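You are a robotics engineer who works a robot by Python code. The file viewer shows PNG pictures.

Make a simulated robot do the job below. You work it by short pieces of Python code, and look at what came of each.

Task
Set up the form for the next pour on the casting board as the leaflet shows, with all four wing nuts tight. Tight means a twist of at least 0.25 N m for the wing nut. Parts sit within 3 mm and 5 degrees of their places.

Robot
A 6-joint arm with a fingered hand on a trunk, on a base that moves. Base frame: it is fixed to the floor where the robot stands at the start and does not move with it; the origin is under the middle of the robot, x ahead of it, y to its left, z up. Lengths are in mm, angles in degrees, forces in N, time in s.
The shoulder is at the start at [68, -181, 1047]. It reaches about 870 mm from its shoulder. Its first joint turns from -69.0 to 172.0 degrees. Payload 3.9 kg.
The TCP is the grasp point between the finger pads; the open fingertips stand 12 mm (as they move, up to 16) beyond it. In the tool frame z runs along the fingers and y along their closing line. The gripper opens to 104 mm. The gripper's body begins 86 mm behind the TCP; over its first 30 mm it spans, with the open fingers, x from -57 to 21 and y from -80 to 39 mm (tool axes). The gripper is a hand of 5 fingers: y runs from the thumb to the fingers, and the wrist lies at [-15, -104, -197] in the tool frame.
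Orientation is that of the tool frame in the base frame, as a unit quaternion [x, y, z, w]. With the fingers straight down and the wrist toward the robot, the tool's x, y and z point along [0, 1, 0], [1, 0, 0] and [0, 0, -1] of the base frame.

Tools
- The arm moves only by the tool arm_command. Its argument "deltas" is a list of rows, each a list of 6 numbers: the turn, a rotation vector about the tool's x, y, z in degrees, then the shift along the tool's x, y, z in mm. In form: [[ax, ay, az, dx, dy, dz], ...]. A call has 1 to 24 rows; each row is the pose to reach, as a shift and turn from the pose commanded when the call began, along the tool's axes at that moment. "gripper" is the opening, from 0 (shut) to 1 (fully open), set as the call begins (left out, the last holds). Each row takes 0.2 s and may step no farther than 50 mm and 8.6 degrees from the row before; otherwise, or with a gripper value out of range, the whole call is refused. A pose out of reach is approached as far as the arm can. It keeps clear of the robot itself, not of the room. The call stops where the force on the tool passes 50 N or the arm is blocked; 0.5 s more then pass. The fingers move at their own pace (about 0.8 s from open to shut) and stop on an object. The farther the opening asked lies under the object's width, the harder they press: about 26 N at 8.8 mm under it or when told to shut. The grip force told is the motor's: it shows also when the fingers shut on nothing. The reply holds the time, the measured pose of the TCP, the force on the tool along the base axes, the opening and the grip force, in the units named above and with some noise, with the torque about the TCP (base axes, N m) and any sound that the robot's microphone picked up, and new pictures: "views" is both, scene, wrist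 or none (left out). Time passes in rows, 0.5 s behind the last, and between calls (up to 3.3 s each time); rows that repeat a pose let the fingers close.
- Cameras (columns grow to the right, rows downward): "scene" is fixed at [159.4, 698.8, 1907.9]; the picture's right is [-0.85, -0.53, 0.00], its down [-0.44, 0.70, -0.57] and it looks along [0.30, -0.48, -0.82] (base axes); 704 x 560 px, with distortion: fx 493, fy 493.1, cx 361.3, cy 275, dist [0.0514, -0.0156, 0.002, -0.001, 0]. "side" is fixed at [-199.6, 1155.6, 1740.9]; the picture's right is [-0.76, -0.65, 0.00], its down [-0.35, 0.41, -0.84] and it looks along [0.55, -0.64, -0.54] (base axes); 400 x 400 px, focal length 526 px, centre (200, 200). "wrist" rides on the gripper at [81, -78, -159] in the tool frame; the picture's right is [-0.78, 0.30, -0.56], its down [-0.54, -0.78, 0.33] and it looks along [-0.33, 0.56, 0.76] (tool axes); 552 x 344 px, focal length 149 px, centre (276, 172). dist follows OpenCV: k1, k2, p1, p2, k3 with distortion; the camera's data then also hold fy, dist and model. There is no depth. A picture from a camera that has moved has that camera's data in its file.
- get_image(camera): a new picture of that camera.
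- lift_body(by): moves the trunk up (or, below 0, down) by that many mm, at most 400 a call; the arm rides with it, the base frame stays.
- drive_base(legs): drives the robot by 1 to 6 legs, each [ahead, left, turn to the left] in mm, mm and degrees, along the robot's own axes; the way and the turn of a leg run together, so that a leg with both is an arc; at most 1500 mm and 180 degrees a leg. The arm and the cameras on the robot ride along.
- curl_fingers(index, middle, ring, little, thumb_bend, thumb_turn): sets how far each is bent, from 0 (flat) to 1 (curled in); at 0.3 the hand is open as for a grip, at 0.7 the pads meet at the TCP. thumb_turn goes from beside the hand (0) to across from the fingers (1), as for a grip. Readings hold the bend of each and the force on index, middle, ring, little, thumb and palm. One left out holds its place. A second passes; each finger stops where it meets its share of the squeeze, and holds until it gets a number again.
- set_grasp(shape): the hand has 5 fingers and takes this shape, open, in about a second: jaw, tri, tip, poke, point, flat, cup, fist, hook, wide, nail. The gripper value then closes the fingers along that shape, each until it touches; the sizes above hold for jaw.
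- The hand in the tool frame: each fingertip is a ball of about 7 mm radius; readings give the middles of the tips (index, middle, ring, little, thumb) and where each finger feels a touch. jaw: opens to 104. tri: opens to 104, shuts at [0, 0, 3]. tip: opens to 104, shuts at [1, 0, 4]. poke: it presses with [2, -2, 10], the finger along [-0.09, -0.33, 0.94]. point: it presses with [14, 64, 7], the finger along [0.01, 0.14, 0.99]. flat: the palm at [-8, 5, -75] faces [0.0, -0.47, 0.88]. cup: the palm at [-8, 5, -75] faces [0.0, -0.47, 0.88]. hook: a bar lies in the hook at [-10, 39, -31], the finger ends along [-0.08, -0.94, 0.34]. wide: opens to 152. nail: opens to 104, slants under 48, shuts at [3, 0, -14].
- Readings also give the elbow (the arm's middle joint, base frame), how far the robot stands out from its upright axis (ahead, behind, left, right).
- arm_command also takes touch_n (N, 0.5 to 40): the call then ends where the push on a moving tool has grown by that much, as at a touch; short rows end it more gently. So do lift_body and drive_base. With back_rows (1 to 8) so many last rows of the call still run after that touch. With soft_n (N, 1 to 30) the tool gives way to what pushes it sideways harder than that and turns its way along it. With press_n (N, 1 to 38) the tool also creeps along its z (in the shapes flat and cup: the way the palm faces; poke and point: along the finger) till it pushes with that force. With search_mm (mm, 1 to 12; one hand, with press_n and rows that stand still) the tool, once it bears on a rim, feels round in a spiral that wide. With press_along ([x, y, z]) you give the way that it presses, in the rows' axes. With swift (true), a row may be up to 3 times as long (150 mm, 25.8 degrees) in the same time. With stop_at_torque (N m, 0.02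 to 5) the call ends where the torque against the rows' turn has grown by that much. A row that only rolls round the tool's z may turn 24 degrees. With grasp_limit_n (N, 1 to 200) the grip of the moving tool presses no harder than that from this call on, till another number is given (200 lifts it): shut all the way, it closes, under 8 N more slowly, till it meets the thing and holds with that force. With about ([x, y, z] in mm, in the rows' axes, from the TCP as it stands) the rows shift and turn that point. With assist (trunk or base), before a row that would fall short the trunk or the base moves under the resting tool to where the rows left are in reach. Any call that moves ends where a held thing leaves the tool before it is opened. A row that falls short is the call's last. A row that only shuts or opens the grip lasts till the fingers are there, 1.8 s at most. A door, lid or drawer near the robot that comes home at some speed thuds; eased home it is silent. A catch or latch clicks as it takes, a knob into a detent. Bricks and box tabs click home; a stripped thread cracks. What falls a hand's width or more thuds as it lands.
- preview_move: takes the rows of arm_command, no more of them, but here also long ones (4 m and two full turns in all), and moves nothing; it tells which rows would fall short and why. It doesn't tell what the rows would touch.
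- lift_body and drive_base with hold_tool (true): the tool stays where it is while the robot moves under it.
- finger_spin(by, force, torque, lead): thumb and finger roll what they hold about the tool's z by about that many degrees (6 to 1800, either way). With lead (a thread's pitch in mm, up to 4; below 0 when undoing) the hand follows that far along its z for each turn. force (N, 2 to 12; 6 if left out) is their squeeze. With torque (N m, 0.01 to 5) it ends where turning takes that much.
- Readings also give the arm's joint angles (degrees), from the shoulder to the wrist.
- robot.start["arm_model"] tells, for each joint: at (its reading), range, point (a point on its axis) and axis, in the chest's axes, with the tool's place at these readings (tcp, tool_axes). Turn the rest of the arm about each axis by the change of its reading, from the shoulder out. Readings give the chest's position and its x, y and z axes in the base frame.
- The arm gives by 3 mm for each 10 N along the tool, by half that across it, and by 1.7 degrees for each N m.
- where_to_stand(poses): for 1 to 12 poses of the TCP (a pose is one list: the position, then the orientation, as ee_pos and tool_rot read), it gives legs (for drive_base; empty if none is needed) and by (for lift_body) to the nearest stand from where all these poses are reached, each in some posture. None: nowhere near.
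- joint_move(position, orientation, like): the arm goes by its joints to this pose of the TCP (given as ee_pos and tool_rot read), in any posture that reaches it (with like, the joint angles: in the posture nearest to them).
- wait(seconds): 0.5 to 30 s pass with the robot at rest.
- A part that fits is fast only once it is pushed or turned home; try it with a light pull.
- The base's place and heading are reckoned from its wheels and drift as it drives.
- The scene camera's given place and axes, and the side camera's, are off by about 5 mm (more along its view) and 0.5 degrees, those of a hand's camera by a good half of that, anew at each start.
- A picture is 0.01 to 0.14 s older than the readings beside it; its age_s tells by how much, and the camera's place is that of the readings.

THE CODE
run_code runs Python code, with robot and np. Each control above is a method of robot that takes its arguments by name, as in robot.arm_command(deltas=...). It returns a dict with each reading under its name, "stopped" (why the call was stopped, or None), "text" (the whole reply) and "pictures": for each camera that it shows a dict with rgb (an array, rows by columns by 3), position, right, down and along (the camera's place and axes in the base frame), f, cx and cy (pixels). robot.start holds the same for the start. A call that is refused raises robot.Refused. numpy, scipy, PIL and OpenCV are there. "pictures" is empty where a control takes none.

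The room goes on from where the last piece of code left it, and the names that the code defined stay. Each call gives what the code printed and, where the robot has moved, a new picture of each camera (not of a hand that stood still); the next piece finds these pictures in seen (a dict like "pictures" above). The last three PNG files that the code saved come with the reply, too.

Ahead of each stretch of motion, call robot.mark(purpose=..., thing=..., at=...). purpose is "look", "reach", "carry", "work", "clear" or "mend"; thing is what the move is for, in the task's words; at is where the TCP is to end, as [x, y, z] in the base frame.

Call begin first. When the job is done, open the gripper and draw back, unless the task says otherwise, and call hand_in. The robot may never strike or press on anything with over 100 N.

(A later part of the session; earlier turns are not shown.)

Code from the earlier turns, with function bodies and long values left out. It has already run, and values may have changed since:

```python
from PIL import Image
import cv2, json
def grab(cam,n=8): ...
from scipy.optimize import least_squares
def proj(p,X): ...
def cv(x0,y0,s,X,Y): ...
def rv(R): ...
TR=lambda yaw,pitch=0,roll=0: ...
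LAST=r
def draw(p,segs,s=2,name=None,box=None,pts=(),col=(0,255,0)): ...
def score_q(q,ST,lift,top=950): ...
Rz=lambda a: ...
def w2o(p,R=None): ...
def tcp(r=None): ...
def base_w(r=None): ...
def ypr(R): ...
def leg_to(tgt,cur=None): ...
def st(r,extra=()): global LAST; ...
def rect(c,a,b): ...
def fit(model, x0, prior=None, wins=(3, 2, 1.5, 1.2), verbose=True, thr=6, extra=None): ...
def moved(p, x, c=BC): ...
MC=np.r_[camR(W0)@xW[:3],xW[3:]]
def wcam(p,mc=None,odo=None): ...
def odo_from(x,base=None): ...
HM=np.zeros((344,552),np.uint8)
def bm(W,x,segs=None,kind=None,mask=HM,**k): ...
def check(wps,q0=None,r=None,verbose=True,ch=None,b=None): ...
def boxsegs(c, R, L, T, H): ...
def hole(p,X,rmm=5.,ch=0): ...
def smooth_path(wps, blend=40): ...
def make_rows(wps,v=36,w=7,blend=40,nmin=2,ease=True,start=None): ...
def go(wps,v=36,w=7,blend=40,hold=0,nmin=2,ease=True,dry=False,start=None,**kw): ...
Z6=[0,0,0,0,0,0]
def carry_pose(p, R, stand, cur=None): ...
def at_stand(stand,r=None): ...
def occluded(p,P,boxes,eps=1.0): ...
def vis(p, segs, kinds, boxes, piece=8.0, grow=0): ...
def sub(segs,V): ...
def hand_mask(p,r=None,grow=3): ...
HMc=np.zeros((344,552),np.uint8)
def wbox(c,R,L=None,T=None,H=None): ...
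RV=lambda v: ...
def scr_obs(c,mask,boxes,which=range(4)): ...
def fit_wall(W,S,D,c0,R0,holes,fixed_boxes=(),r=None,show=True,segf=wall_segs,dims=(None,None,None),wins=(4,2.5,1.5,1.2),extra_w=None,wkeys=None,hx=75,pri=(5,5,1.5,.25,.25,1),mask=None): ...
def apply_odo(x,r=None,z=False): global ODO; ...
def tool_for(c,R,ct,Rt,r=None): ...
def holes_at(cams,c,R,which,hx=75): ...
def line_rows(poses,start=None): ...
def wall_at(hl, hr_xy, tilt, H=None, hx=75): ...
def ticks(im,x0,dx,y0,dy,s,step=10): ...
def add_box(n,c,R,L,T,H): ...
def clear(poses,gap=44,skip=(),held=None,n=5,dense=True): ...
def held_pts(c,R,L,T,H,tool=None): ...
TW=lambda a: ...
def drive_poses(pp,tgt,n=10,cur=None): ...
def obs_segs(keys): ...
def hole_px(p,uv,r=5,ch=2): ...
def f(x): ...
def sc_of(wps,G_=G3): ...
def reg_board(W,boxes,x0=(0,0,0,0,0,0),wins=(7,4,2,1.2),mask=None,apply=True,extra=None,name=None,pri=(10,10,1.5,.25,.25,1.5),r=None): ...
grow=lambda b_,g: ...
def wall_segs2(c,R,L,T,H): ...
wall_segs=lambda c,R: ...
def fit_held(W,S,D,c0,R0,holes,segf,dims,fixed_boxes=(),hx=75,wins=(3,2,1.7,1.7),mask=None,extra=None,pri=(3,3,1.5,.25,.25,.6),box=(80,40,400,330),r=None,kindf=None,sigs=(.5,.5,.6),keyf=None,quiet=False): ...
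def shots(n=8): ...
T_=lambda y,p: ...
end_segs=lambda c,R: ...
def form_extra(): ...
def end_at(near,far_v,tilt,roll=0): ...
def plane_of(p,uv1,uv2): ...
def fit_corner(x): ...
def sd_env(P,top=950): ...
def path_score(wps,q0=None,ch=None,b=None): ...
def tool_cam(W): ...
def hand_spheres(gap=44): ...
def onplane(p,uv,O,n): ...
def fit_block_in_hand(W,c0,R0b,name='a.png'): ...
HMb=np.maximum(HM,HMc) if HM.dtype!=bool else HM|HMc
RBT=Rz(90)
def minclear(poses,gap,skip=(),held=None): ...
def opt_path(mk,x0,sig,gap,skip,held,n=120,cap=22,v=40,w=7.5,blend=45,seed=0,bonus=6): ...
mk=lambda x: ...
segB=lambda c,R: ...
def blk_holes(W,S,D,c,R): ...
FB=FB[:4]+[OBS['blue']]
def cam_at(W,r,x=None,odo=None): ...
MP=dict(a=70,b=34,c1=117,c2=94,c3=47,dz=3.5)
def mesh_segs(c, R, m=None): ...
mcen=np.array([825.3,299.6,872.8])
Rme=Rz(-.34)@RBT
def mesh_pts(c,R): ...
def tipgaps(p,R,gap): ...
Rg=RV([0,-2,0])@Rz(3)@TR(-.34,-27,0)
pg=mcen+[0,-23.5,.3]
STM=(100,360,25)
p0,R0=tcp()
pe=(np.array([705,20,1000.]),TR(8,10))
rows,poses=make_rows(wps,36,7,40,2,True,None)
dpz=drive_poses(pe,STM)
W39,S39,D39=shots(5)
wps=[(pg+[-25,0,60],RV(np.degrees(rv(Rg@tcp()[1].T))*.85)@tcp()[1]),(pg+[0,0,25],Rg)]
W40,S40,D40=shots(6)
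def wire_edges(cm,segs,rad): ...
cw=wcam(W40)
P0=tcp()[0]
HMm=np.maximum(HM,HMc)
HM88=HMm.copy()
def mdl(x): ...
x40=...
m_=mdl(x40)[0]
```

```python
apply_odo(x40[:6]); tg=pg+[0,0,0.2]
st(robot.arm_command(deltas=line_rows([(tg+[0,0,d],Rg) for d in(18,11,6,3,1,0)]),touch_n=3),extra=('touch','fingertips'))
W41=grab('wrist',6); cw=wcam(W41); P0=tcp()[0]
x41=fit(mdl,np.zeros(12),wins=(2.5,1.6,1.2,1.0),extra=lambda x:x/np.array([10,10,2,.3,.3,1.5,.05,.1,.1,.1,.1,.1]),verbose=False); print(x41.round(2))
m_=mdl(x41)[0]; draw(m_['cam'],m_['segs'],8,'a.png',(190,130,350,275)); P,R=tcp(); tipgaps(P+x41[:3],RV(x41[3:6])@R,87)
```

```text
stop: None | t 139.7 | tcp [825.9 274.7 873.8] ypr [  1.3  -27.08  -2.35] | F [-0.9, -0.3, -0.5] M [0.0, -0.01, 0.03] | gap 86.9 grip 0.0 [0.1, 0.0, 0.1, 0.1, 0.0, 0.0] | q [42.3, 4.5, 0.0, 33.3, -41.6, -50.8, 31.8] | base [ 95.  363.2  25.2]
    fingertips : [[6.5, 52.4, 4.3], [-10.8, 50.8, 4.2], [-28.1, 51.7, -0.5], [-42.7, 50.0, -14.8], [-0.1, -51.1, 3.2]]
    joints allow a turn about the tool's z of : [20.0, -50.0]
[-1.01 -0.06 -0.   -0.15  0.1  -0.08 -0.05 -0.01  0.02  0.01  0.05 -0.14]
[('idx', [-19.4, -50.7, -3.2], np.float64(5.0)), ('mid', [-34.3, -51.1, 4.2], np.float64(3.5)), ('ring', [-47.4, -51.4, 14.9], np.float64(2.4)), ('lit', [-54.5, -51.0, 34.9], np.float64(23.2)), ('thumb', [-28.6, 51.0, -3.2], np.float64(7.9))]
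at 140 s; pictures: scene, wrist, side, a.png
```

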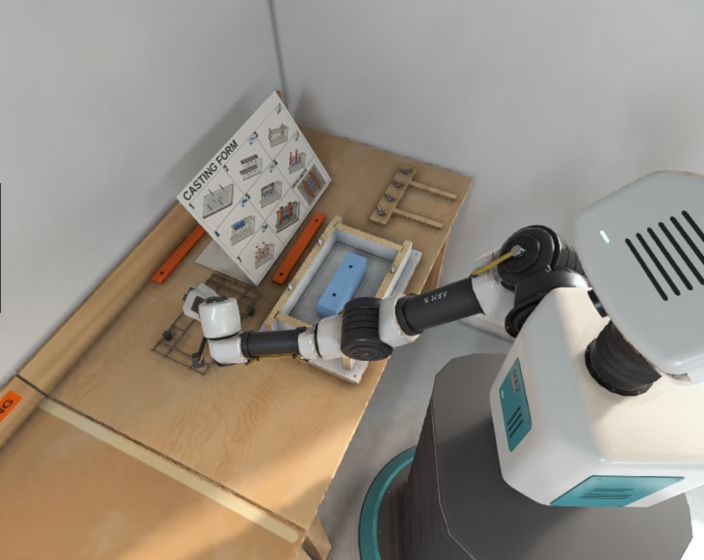

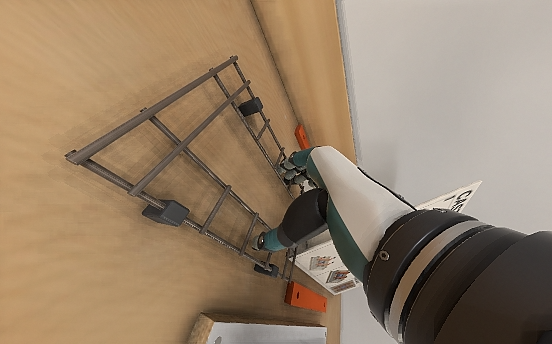

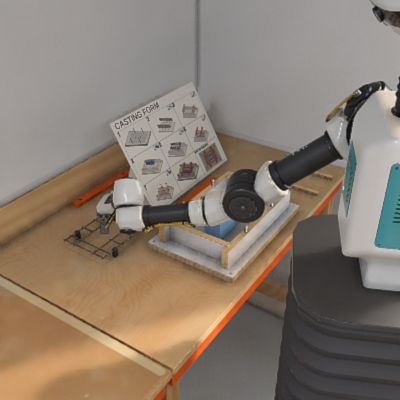

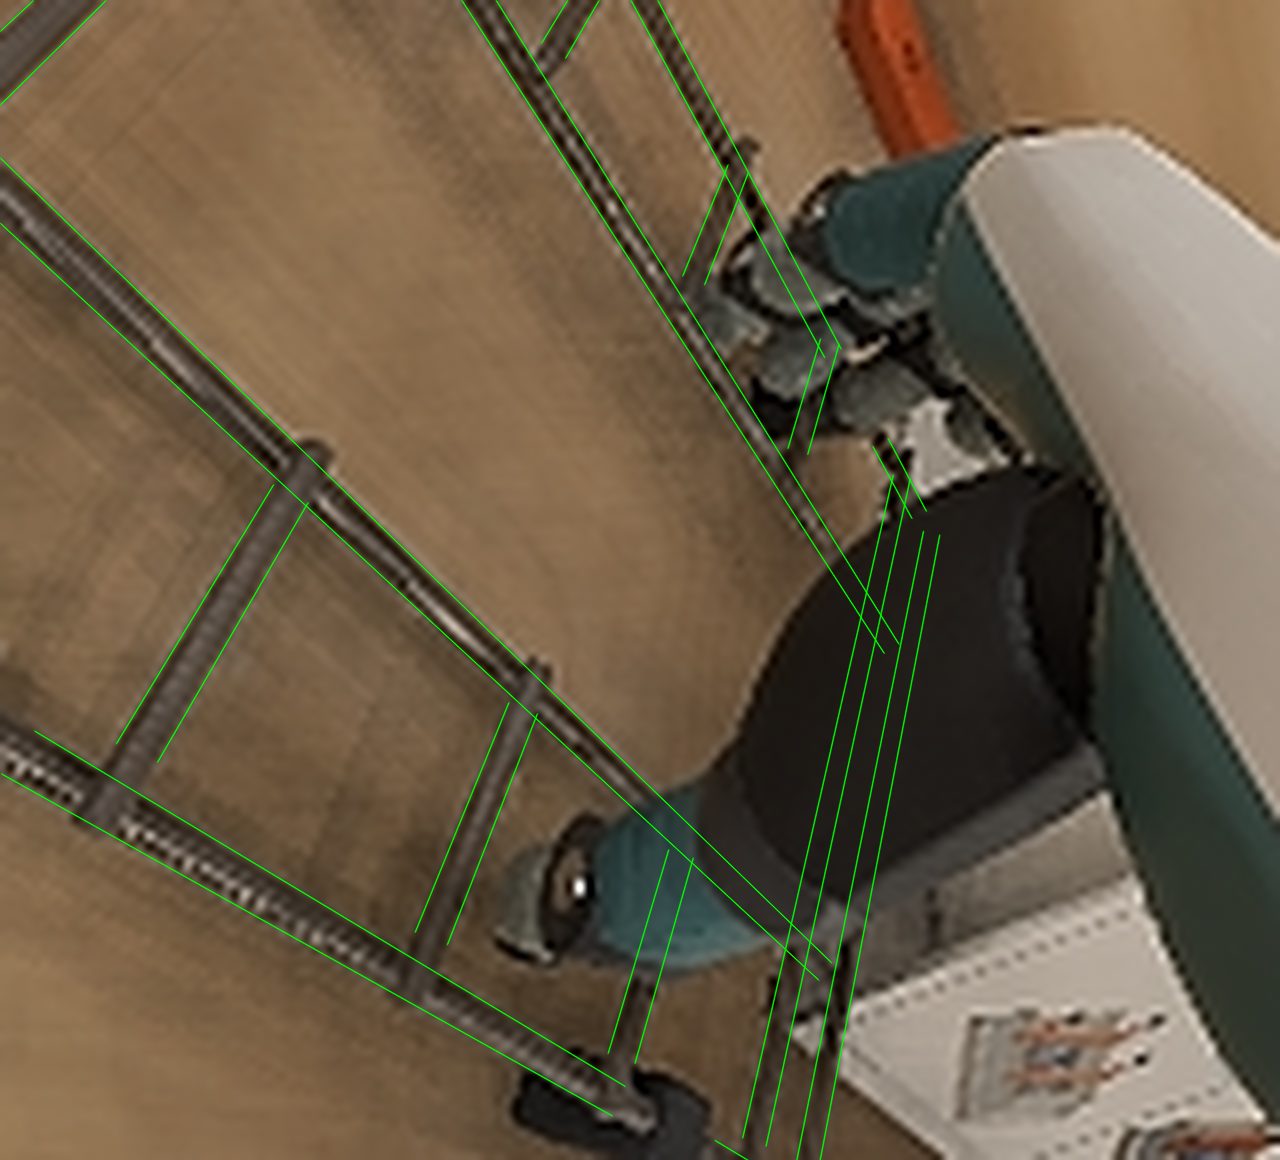

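```python
P,R=tcp()
st(robot.arm_command(deltas=line_rows([(P+[0.3,1.2,-1.4],R),(P+[0.3,1.2,-2.6],R)]),touch_n=2.5),extra=('touch',))
st(robot.arm_command(deltas=[Z6]*3,gripper=0.0),extra=('touch','fingertips'))
W42=grab('wrist',6); cw=wcam(W42); P0=tcp()[0]
def fit_mesh_w(W,c0,R0,wins=(5,3,1.6,1.2,1.0),pri=(6,6,4,4,4,6),name='a.png',box=(40,30,350,300),s=4.5,cam=None):
    cw=wcam(W) if cam is None else cam; pose=lambda x:(c0+x[:3],RV(x[3:])@R0)
    def mdl(x):
        sg=list(mesh_segs(*pose(x)).values()); return [dict(cam=cw,segs=wire_edges(cw,sg,2.),kind='chroma',mask=HM88,thr=3,sig=.4)]
    def mdl0(x):
        sg=list(mesh_segs(*pose(x)).values()); return [dict(cam=cw,segs=sg,kind='line',mask=HM88,thr=3,sig=.6)]
    x=fit(mdl0,np.zeros(6),wins=wins[:2],extra=lambda x:x/np.array(pri),verbose=False)
    x=fit(mdl,x,wins=wins[2:],extra=lambda x:x/np.array(pri),verbose=False); print('mesh fit',x.round(2))
    if name: draw(cw,mdl(x)[0]['segs'],s,name,box)
    return pose(x)
cM,RM=fit_mesh_w(W42,mcen,Rme)
```

```text
stop: None | t 140.6 | tcp [826.4 275.9 873.1] ypr [  1.27 -27.16  -2.43] | F [-0.3, -0.8, 1.3] M [0.02, -0.1, -0.02] | gap 86.9 grip 0.0 [0.1, 0.0, 1.9, 0.0, 0.1, 0.1] | q [42.6, 4.4, 0.0, 32.1, -42.4, -50.1, 32.8] | base [ 95.  363.2  25.2]
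    touch : [None, None, [-23.7, 54.5, 7.7], None, None]
    joints allow a turn about the tool's z of : [20.0, -50.0]
stop: None | t 142.3 | tcp [826.3 276.  872.6] ypr [  1.45 -27.16  -2.39] | F [0.5, -0.9, 0.7] M [-0.03, -0.11, 0.03] | gap 56.2 grip 26.1 [18.8, 9.4, 4.3, 0.0, 29.2, 0.1] | q [42.5, 4.4, 0.0, 32.3, -42.4, -50.1, 32.7] | base [ 95.  363.2  25.2]
    mean force : [0.14, -0.57, 0.67]
    fingertips : [[7.0, 36.4, 4.2], [-11.3, 40.5, 4.0], [-29.2, 35.8, -0.2], [-41.8, 40.8, -11.7], [1.8, -29.1, 2.5]]
    touch : [[7.2, 38.7, -9.1], [-12.3, 37.3, 1.0], [-25.3, 35.5, 1.7], None, [1.3, -33.2, -16.7]]
    joints allow a turn about the tool's z of : [20.0, -50.0]
mesh fit [1.41 1.71 2.11 0.72 1.81 0.36]
at 142 s; pictures: scene, wrist, side, a.png
```

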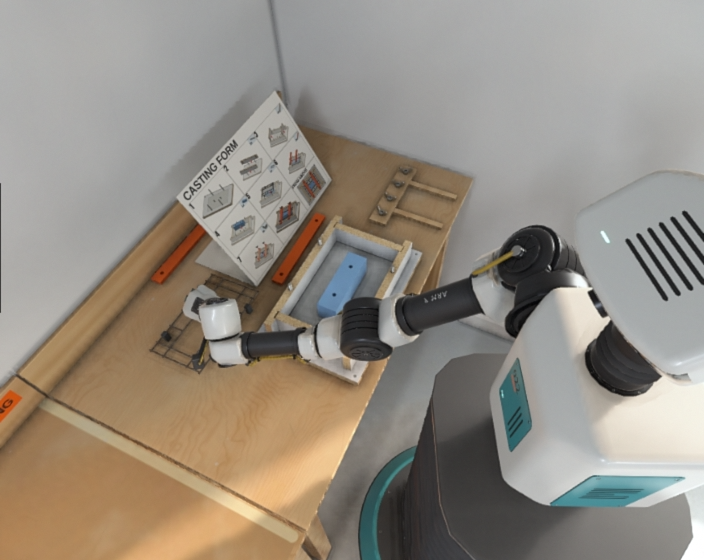

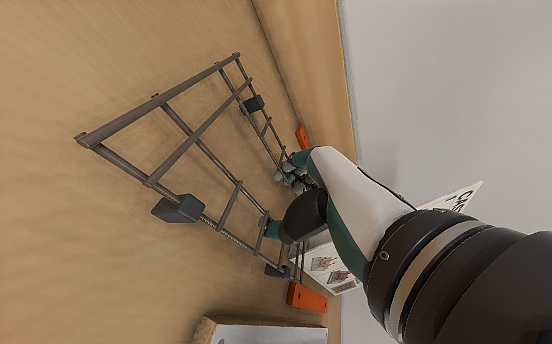

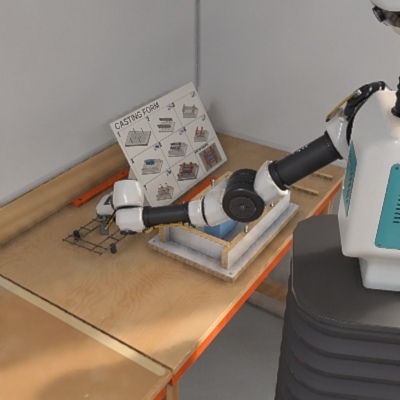

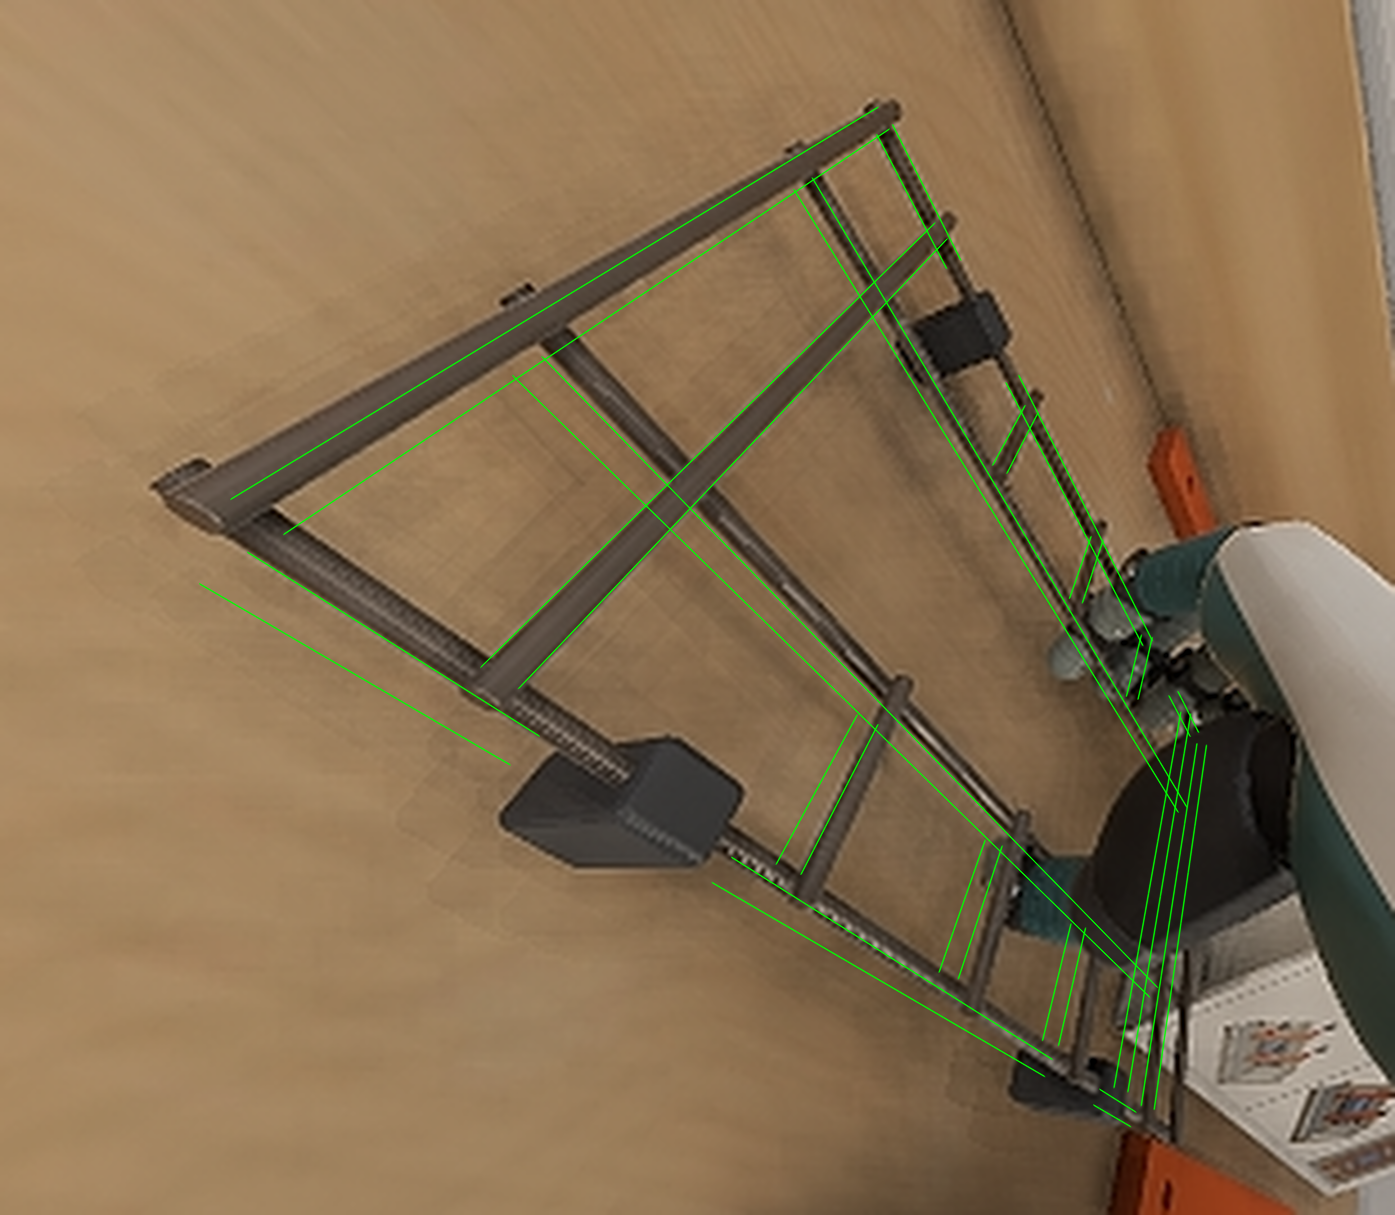

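```python
cw=wcam(W42); f=lambda X,Y:cv(40,30,4.5,X,Y)
cor=[((116.7,70,1.6),f(228,508)),((116.7,34,1.6),f(540,320)),((116.7,-70,1.6),f(880,122)),((94,34,1.6),f(698,490)),((47,34,1.6),f(897,692)),((0,34,1.6),f(1020,826)),((47,70,1.6),f(803,890)),((0,70,1.6),f(972,1000)),((94,70,1.6),f(497,688)),((47,-70,1.6),f(1030,405))]
so=least_squares(lambda x:np.concatenate([proj(cw,mcen+x[:3]+RV(x[3:])@Rme@np.array(X))[0]-uv for X,uv in cor]),np.zeros(6)); print(so.x.round(2),np.abs(so.fun).max())
cM,RM=fit_mesh_w(W42,mcen+so.x[:3],RV(so.x[3:])@Rme,wins=(2,2,1.6,1.2,1.0)); print(cM,np.degrees(rv(RM@RBT.T)))
P,R=tcp(); print('tips in mesh frame',[(RM.T@(P+R@t-cM)).round(1).tolist() for t in np.array(LAST['fingertips'])]); print('touch',[(RM.T@(P+R@np.array(t)-cM)).round(1).tolist() for t in LAST['touch'] if t])
print('spacer feet z',[(cM+RM@[a_*70.5,b_*70,-22.8])[2].round(1) for a_ in(1,-1) for b_ in(1,-1)])
```

```text
[ 1.36  2.09  7.39 -0.47  5.86 -0.29] 1.8659638033524857
mesh fit [ 0.55  0.66 -0.69  0.64 -0.33 -0.1 ]
[827.21 302.35 879.5 ] [ 0.16  5.53 -0.7 ]
tips in mesh frame [[-20.0, -36.8, -8.9], [-35.9, -40.6, 0.2], [-50.1, -35.1, 11.5], [-55.8, -38.3, 28.0], [-27.5, 28.4, -13.8]]
touch [[-13.6, -37.1, 3.0], [-35.6, -37.0, 2.9], [-47.6, -35.2, 8.0], [-19.4, 35.2, 2.8]]
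spacer feet z [np.float64(863.7), np.float64(850.2), np.float64(863.4), np.float64(849.9)]
at 142 s; pictures: a.png
```

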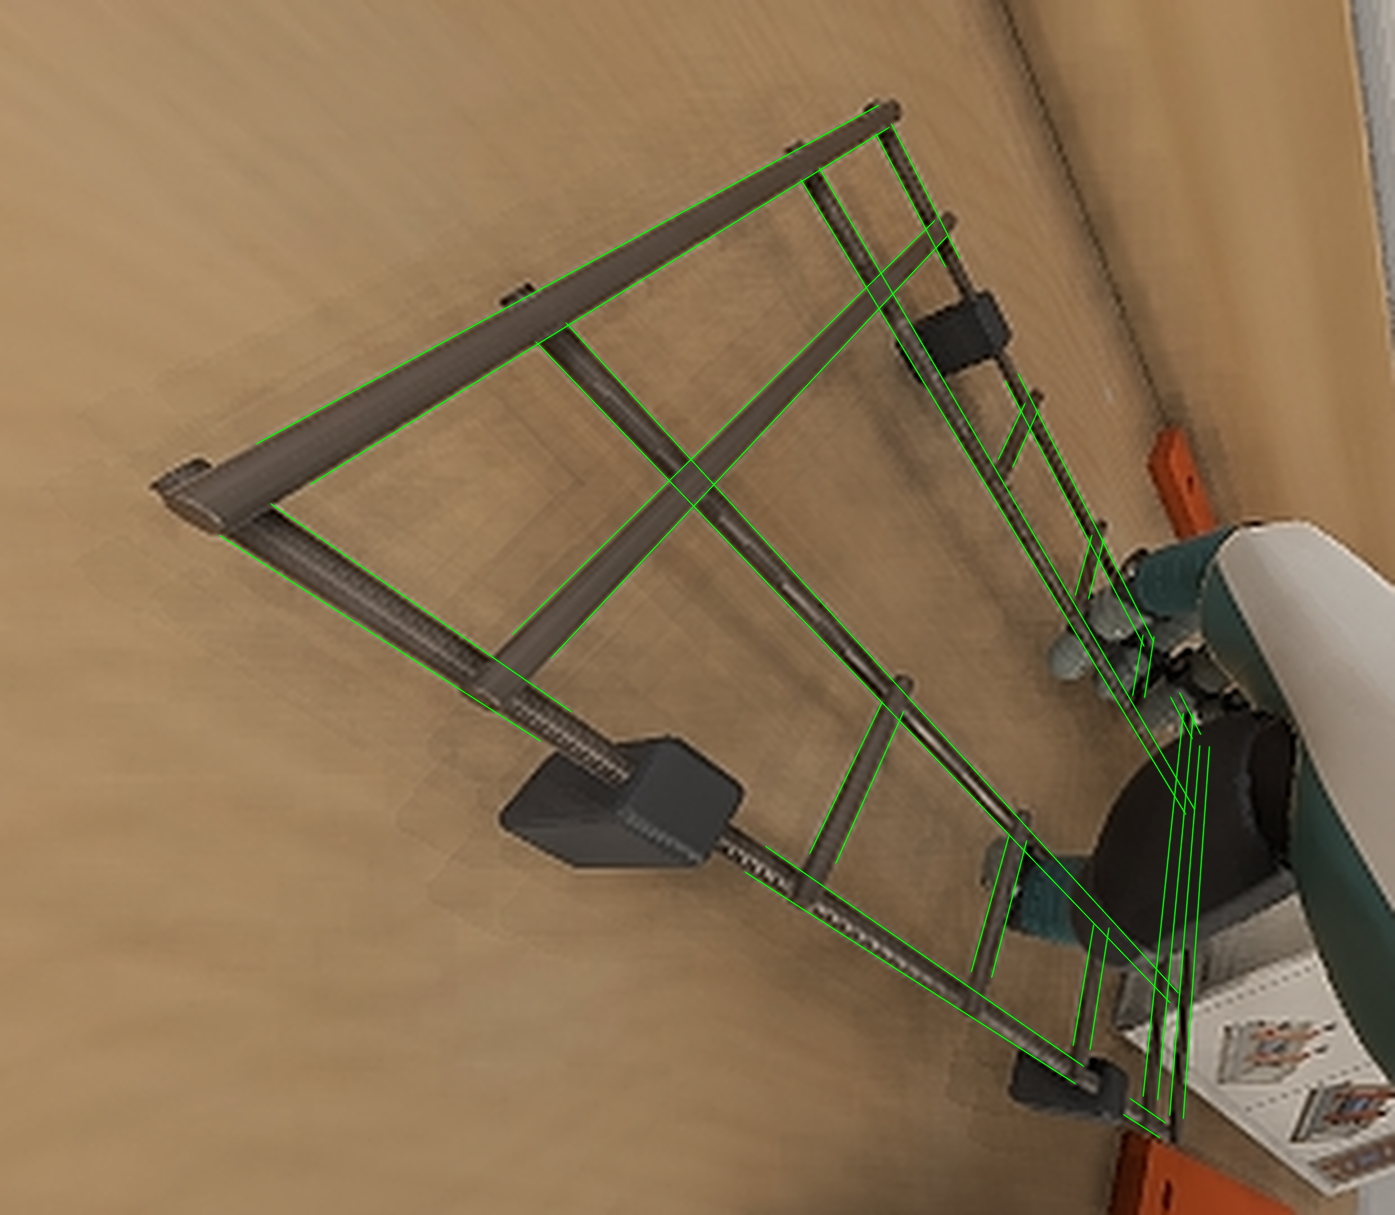

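```python
robot.mark(purpose='mend',thing='mesh',at=w2o(tcp()[0]).tolist())
st(robot.arm_command(deltas=[Z6]*3,grasp_limit_n=10),extra=('touch','fingertips'))
W43=grab('wrist',6); cM,RM=fit_mesh_w(W43,cM,RM,wins=(4,2.5,1.6,1.2,1.0)); print(cM,np.degrees(rv(RM@RBT.T)))
def mesh_rep(cM,RM):
    P,R=tcp(); print('tips in mesh frame',[(RM.T@(P+R@t-cM)).round(1).tolist() for t in np.array(LAST['fingertips'])]); print('touch',[(RM.T@(P+R@np.array(t)-cM)).round(1).tolist() for t in LAST.get('touch',[]) if t])
mesh_rep(cM,RM); print(LAST['bend'])
```

```text
stop: None | t 143.4 | tcp [824.6 276.2 871.1] ypr [  1.03 -27.26  -2.73] | F [0.1, -0.9, -0.4] M [-0.09, -0.16, -0.04] | gap 56.8 grip 10.5 [7.4, 5.8, 6.6, 0.0, 14.2, 0.0] | q [42.5, 4.4, 0.0, 32.3, -42.7, -50.1, 32.9] | base [ 95.  363.2  25.2]
    mean force : [0.51, 0.07, 0.36]
    fingertips : [[6.9, 33.8, 3.8], [-11.3, 38.5, 3.8], [-27.4, 33.8, -0.3], [-41.7, 38.3, -11.7], [0.1, -35.3, 3.4]]
    touch : [[5.4, 34.9, -8.1], [-11.7, 34.5, 1.3], [-24.7, 32.6, 3.3], None, [-1.0, -36.2, -14.9]]
    joints allow a turn about the tool's z of : [20.0, -50.0]
mesh fit [-2.22 -0.59  1.04  0.07 -0.3   0.46]
[824.99 301.76 880.54] [ 0.2   5.22 -0.23]
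tips in mesh frame [[-19.7, -34.7, -11.4], [-35.6, -39.0, -2.3], [-48.2, -33.4, 8.0], [-55.5, -35.9, 25.2], [-28.6, 33.9, -17.1]]
touch [[-15.5, -34.1, -0.1], [-35.0, -34.6, -0.5], [-47.5, -32.8, 3.5], [-21.2, 37.4, -0.6]]
[0.49, 0.46, 0.5, 0.47, 0.5, 1.0]
at 143 s; pictures: scene, wrist, side, a.png
```

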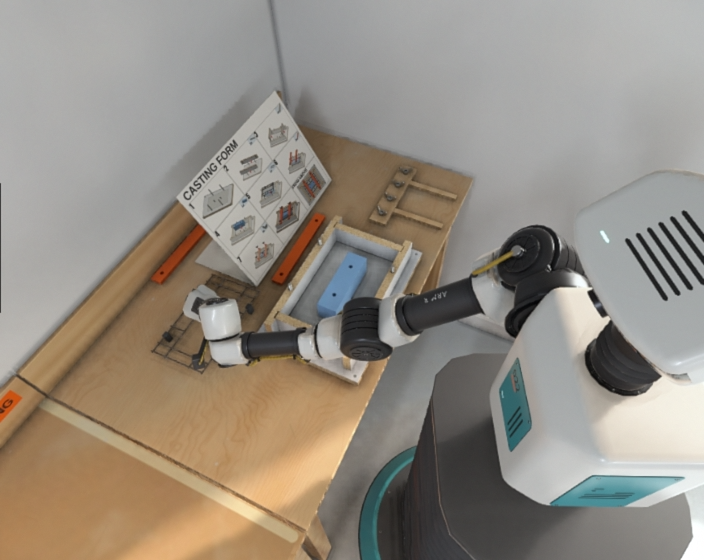

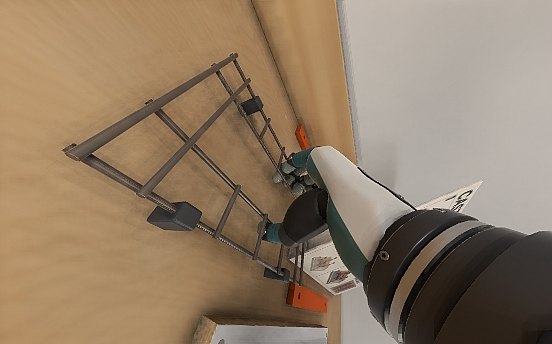

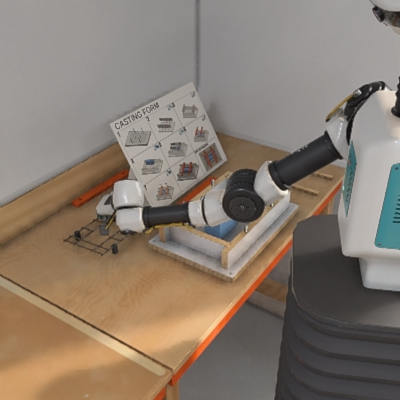

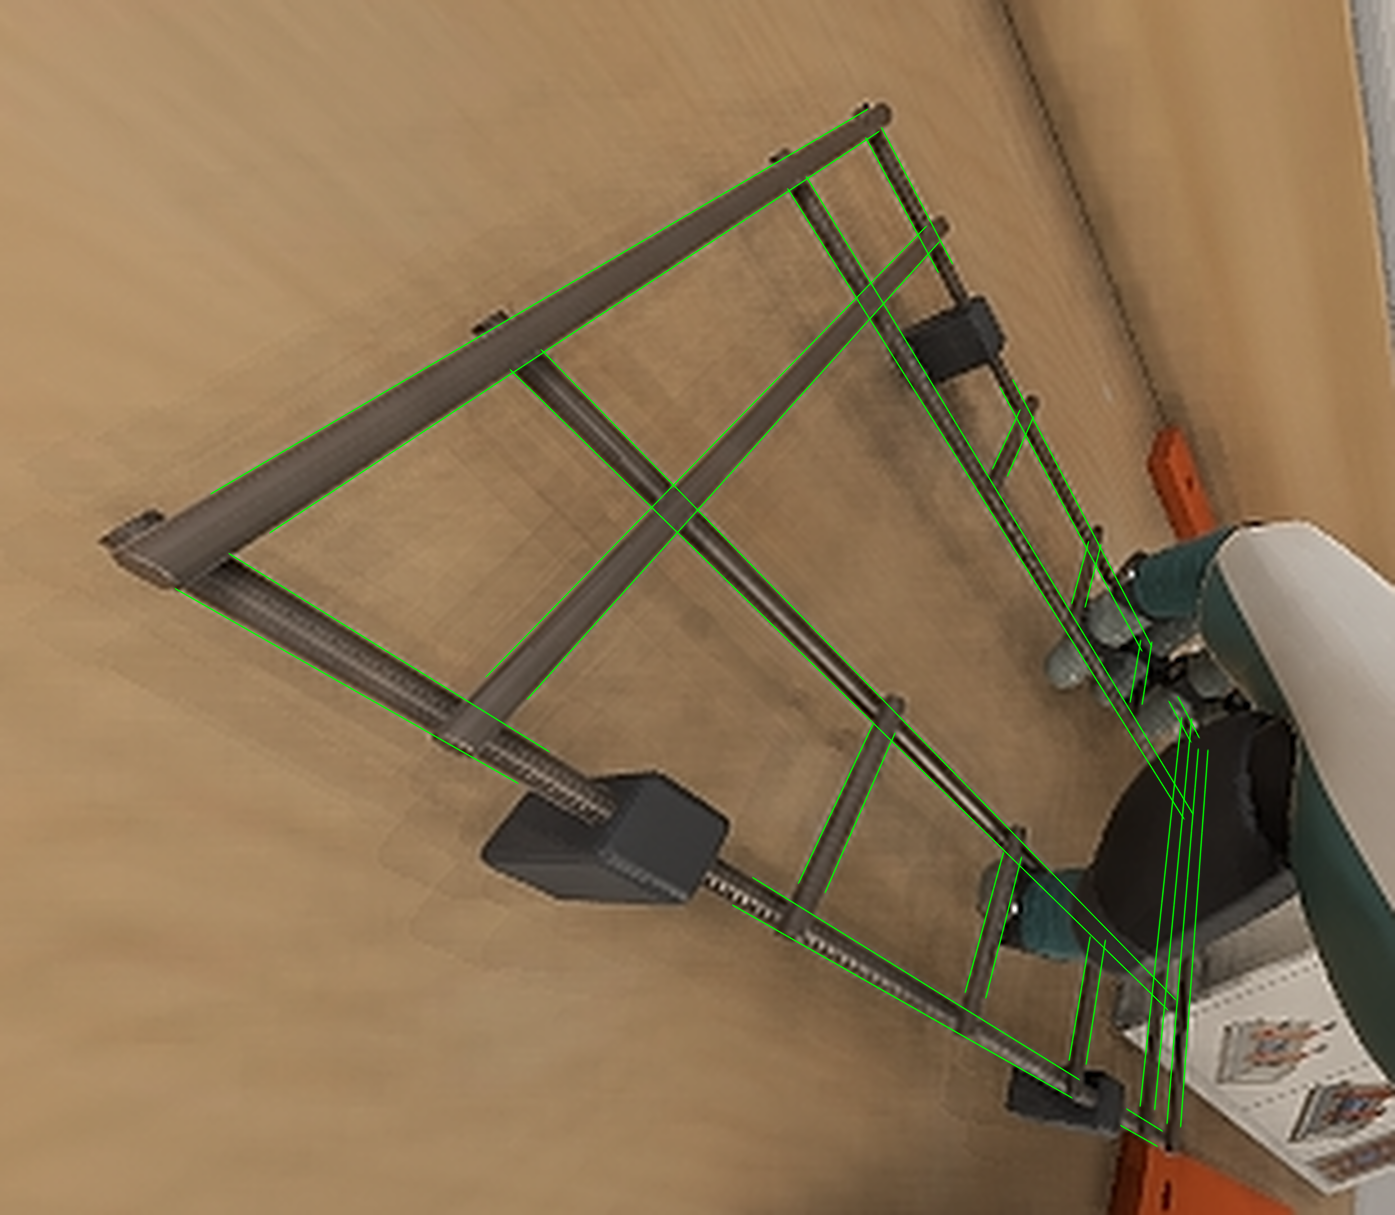

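```python
rs=[robot.get_image(camera='wrist') for i in range(8)]; print([k for k in rs[0] if k!='pictures'])
pp_=[r['pictures']['wrist'] if 'pictures' in r else r for r in rs]
print(np.array([p['position'] for p in pp_]).round(2)); print(np.array([p['along'] for p in pp_]).round(4)*100)
if 'ee_pos' in rs[0]: print(np.array([r['ee_pos'] for r in rs]), np.array([r['tool_rot'] for r in rs]))
print(LAST['ee_pos'],LAST['tool_rot'],MC)
```

```text
['stopped', 'text', 'taken']
[[677.5 498.6 973. ]
 [677.5 498.6 973. ]
 [677.5 498.6 973. ]
 [677.5 498.6 973. ]
 [677.5 498.6 973. ]
 [677.5 498.6 973. ]
 [677.5 498.6 973. ]
 [677.5 498.6 973. ]]
[[ 67.29 -54.44 -50.09]
 [ 67.29 -54.44 -50.09]
 [ 67.29 -54.44 -50.09]
 [ 67.29 -54.44 -50.09]
 [ 67.29 -54.44 -50.09]
 [ 67.29 -54.44 -50.09]
 [ 67.29 -54.44 -50.09]
 [ 67.29 -54.44 -50.09]]
[780.2, 369.0, 871.1] [0.633, 0.737, -0.137, 0.193] [-0.09 -0.3   0.2   0.1   0.18  0.03]
at 143 s; pictures: none, as the robot has not moved
```

```python
P,R=tcp(); Tm=(R.T@(cM-P),R.T@RM)
mh=(np.r_[mesh_pts(cM,RM)[::12],[cM+RM@[a_*70.5+e,b_*70+g,-25] for a_ in(1,-1) for b_ in(1,-1) for e in(-7,7) for g in(-7,7)]]-P)@R
MC_=np.array([571.8,89.6]); tf=lambda c:tool_for(cM,RM,c,RBT)
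wps=[tf(cM+[0,0,35]),tf([745,280,990.]),tf([600,130,1000.]),tf([MC_[0]-.8,MC_[1],975.]),tf([MC_[0]-.8,MC_[1],957.])]
rows,poses=make_rows(wps,32,7,45,2,True,None); print(len(rows),ypr(wps[-1][1]),wps[-1][0]); clear([tcp()]+poses[1:],gap=57,held=mh,skip=('mesh','table'),n=7); check([tcp()]+poses+[tf([MC_[0],MC_[1],892.])]); clear([tf([MC_[0],MC_[1],892.])],gap=57,dense=False)
```

```text
15 [ -1.44 -27.44  -8.62] [571.57  64.05 947.66]
  clear: [('leaflet', 8, 'held'), ('blue', 14, [0, -36, 3]), ('wN', 15, 'held'), ('wF', 16, 'held'), ('rodFR', 16, 'held'), ('rodFL', 16, 'held'), ('stand', 16, 'held')]
  check: joint margin 17, self 6 mm, room 44 mm, |q6| 50 end q [-28.  32. 111. -23. -62.  44.]
  clear: [('board', 0, [0, -36, 3]), ('blue', 2, [0, -36, 3]), ('table', 18, [0, -36, 3]), ('pin1', 25, [-11, 36, 4]), ('wN', 30, [3, -42, -52])]
at 143 s; pictures: none, as the robot has not moved
```

```python
def tfy(c,yw): return tool_for(cM,RM,c,Rz(yw)@RBT)
mk=lambda x:[tfy(cM+[-3,8,35],0),tfy(x[0:3],x[3]),tfy(x[4:7],x[7]),tf([MC_[0]-.8,MC_[1],978.]),tf([MC_[0]-.8,MC_[1],957.])]
wps=opt_path(mk,[740,290,985,0,640,130,995,0],[12,15,6,4]*2,57,('mesh','table','blue'),mh,n=120,cap=16,v=32,w=7,bonus=2)
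rows,poses=make_rows(wps,32,7,45,2,True,None); clear([tcp()]+poses[1:],gap=57,held=mh,skip=('mesh','table'),n=7); check([tcp()]+poses)
print([score_q(q[None],np.array([base_w()]),280)[0].round(0).tolist() for q in check([tcp()]+poses,verbose=False)[::3]])
```

```text
[755.44 280.54 988.07  23.93 593.55 151.75 993.67  16.12] (np.float64(13.2), (np.float64(14.891034176919131), 'wN'), 15)
  clear: [('blue', 14, [0, -36, 3]), ('wN', 15, 'held'), ('rodFR', 15, 'held'), ('wF', 16, 'held'), ('rodNR', 17, 'held'), ('rodNL', 17, 'held'), ('rodFL', 18, 'held')]
  check: joint margin 17, self 26 mm, room 48 mm, |q6| 50 end q [-32.  45. 123. -15. -73.  50.]
[[17.0, 37.0, 25.0, 42.0], [27.0, 21.0, 26.0, 47.0], [30.0, 13.0, 24.0, 52.0], [34.0, 18.0, 25.0, 57.0], [38.0, 26.0, 24.0, 60.0], [31.0, 35.0, 31.0, 62.0], [24.0, 50.0, 44.0, 63.0], [18.0, 71.0, 60.0, 63.0], [17.0, 87.0, 67.0, 65.0], [21.0, 85.0, 57.0, 65.0]]
at 143 s; pictures: none, as the robot has not moved
```

```python
wps=mk(np.array([752,278,988,15,596,148,995,8.])); rows,poses=make_rows(wps,30,7,45,2,True,None); clear([tcp()]+poses[1:],gap=57,held=mh,skip=('mesh','table'),n=7)
robot.mark(purpose='carry',thing='mesh',at=w2o(tf([MC_[0],MC_[1],892.])[0]).tolist())
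go(wps,v=30,blend=45,hold=1)
print(LAST['fingertips'],LAST.get('touch'))
W44,S44,D44=shots(6); r44=LAST; P,R=tcp(); c0,R0m=P+R@Tm[0],R@Tm[1]
sgs=list(mesh_segs(c0,R0m).values())+obs_segs(['blue']); draw(wcam(W44),sgs,2.8,'a.png',(0,0,480,344)); Image.fromarray(np.hstack([draw(S44,sgs,6,None,(270,220,420,370)),draw(D44,sgs,6,None,(150,140,300,290))])).save('b.png')
```

```text
clear: [('blue', 14, [0, -36, 3]), ('wN', 15, 'held'), ('rodFL', 15, 'held'), ('leaflet', 16, 'held'), ('wF', 16, 'held'), ('rodFR', 17, 'held'), ('rodNL', 17, 'held')]
  check: joint margin 17, self 20 mm, room 45 mm, |q6| 50 end q [-32.  45. 123. -15. -73.  50.]
stop: None | t 147.9 | tcp [574.6  64.3 949.1] ypr [ -1.01 -27.52  -8.07] | F [-0.4, 0.0, -2.0] M [-0.03, -0.01, 0.0] | gap 57.1 grip 9.5 [6.7, 5.8, 4.3, 0.0, 12.8, 0.1] | q [-30.5, 44.4, 0.0, 123.2, -13.9, -74.0, 47.1] | base [ 95.  363.2  25.2]
    touch : [[6.3, 35.1, -7.0], [-12.2, 34.1, 1.9], [-23.3, 33.8, 1.4], None, [1.0, -35.6, -17.1]]
    joints allow a turn about the tool's z of : [100.0, -10.0]
[[5.8, 34.9, 4.4], [-11.3, 38.5, 3.8], [-27.7, 33.3, 0.7], [-41.7, 38.3, -11.7], [1.2, -34.7, 2.3]] [[6.3, 35.1, -7.0], [-12.2, 34.1, 1.9], [-23.3, 33.8, 1.4], None, [1.0, -35.6, -17.1]]
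at 148 s; pictures: scene, wrist, side, a.png, b.png
```

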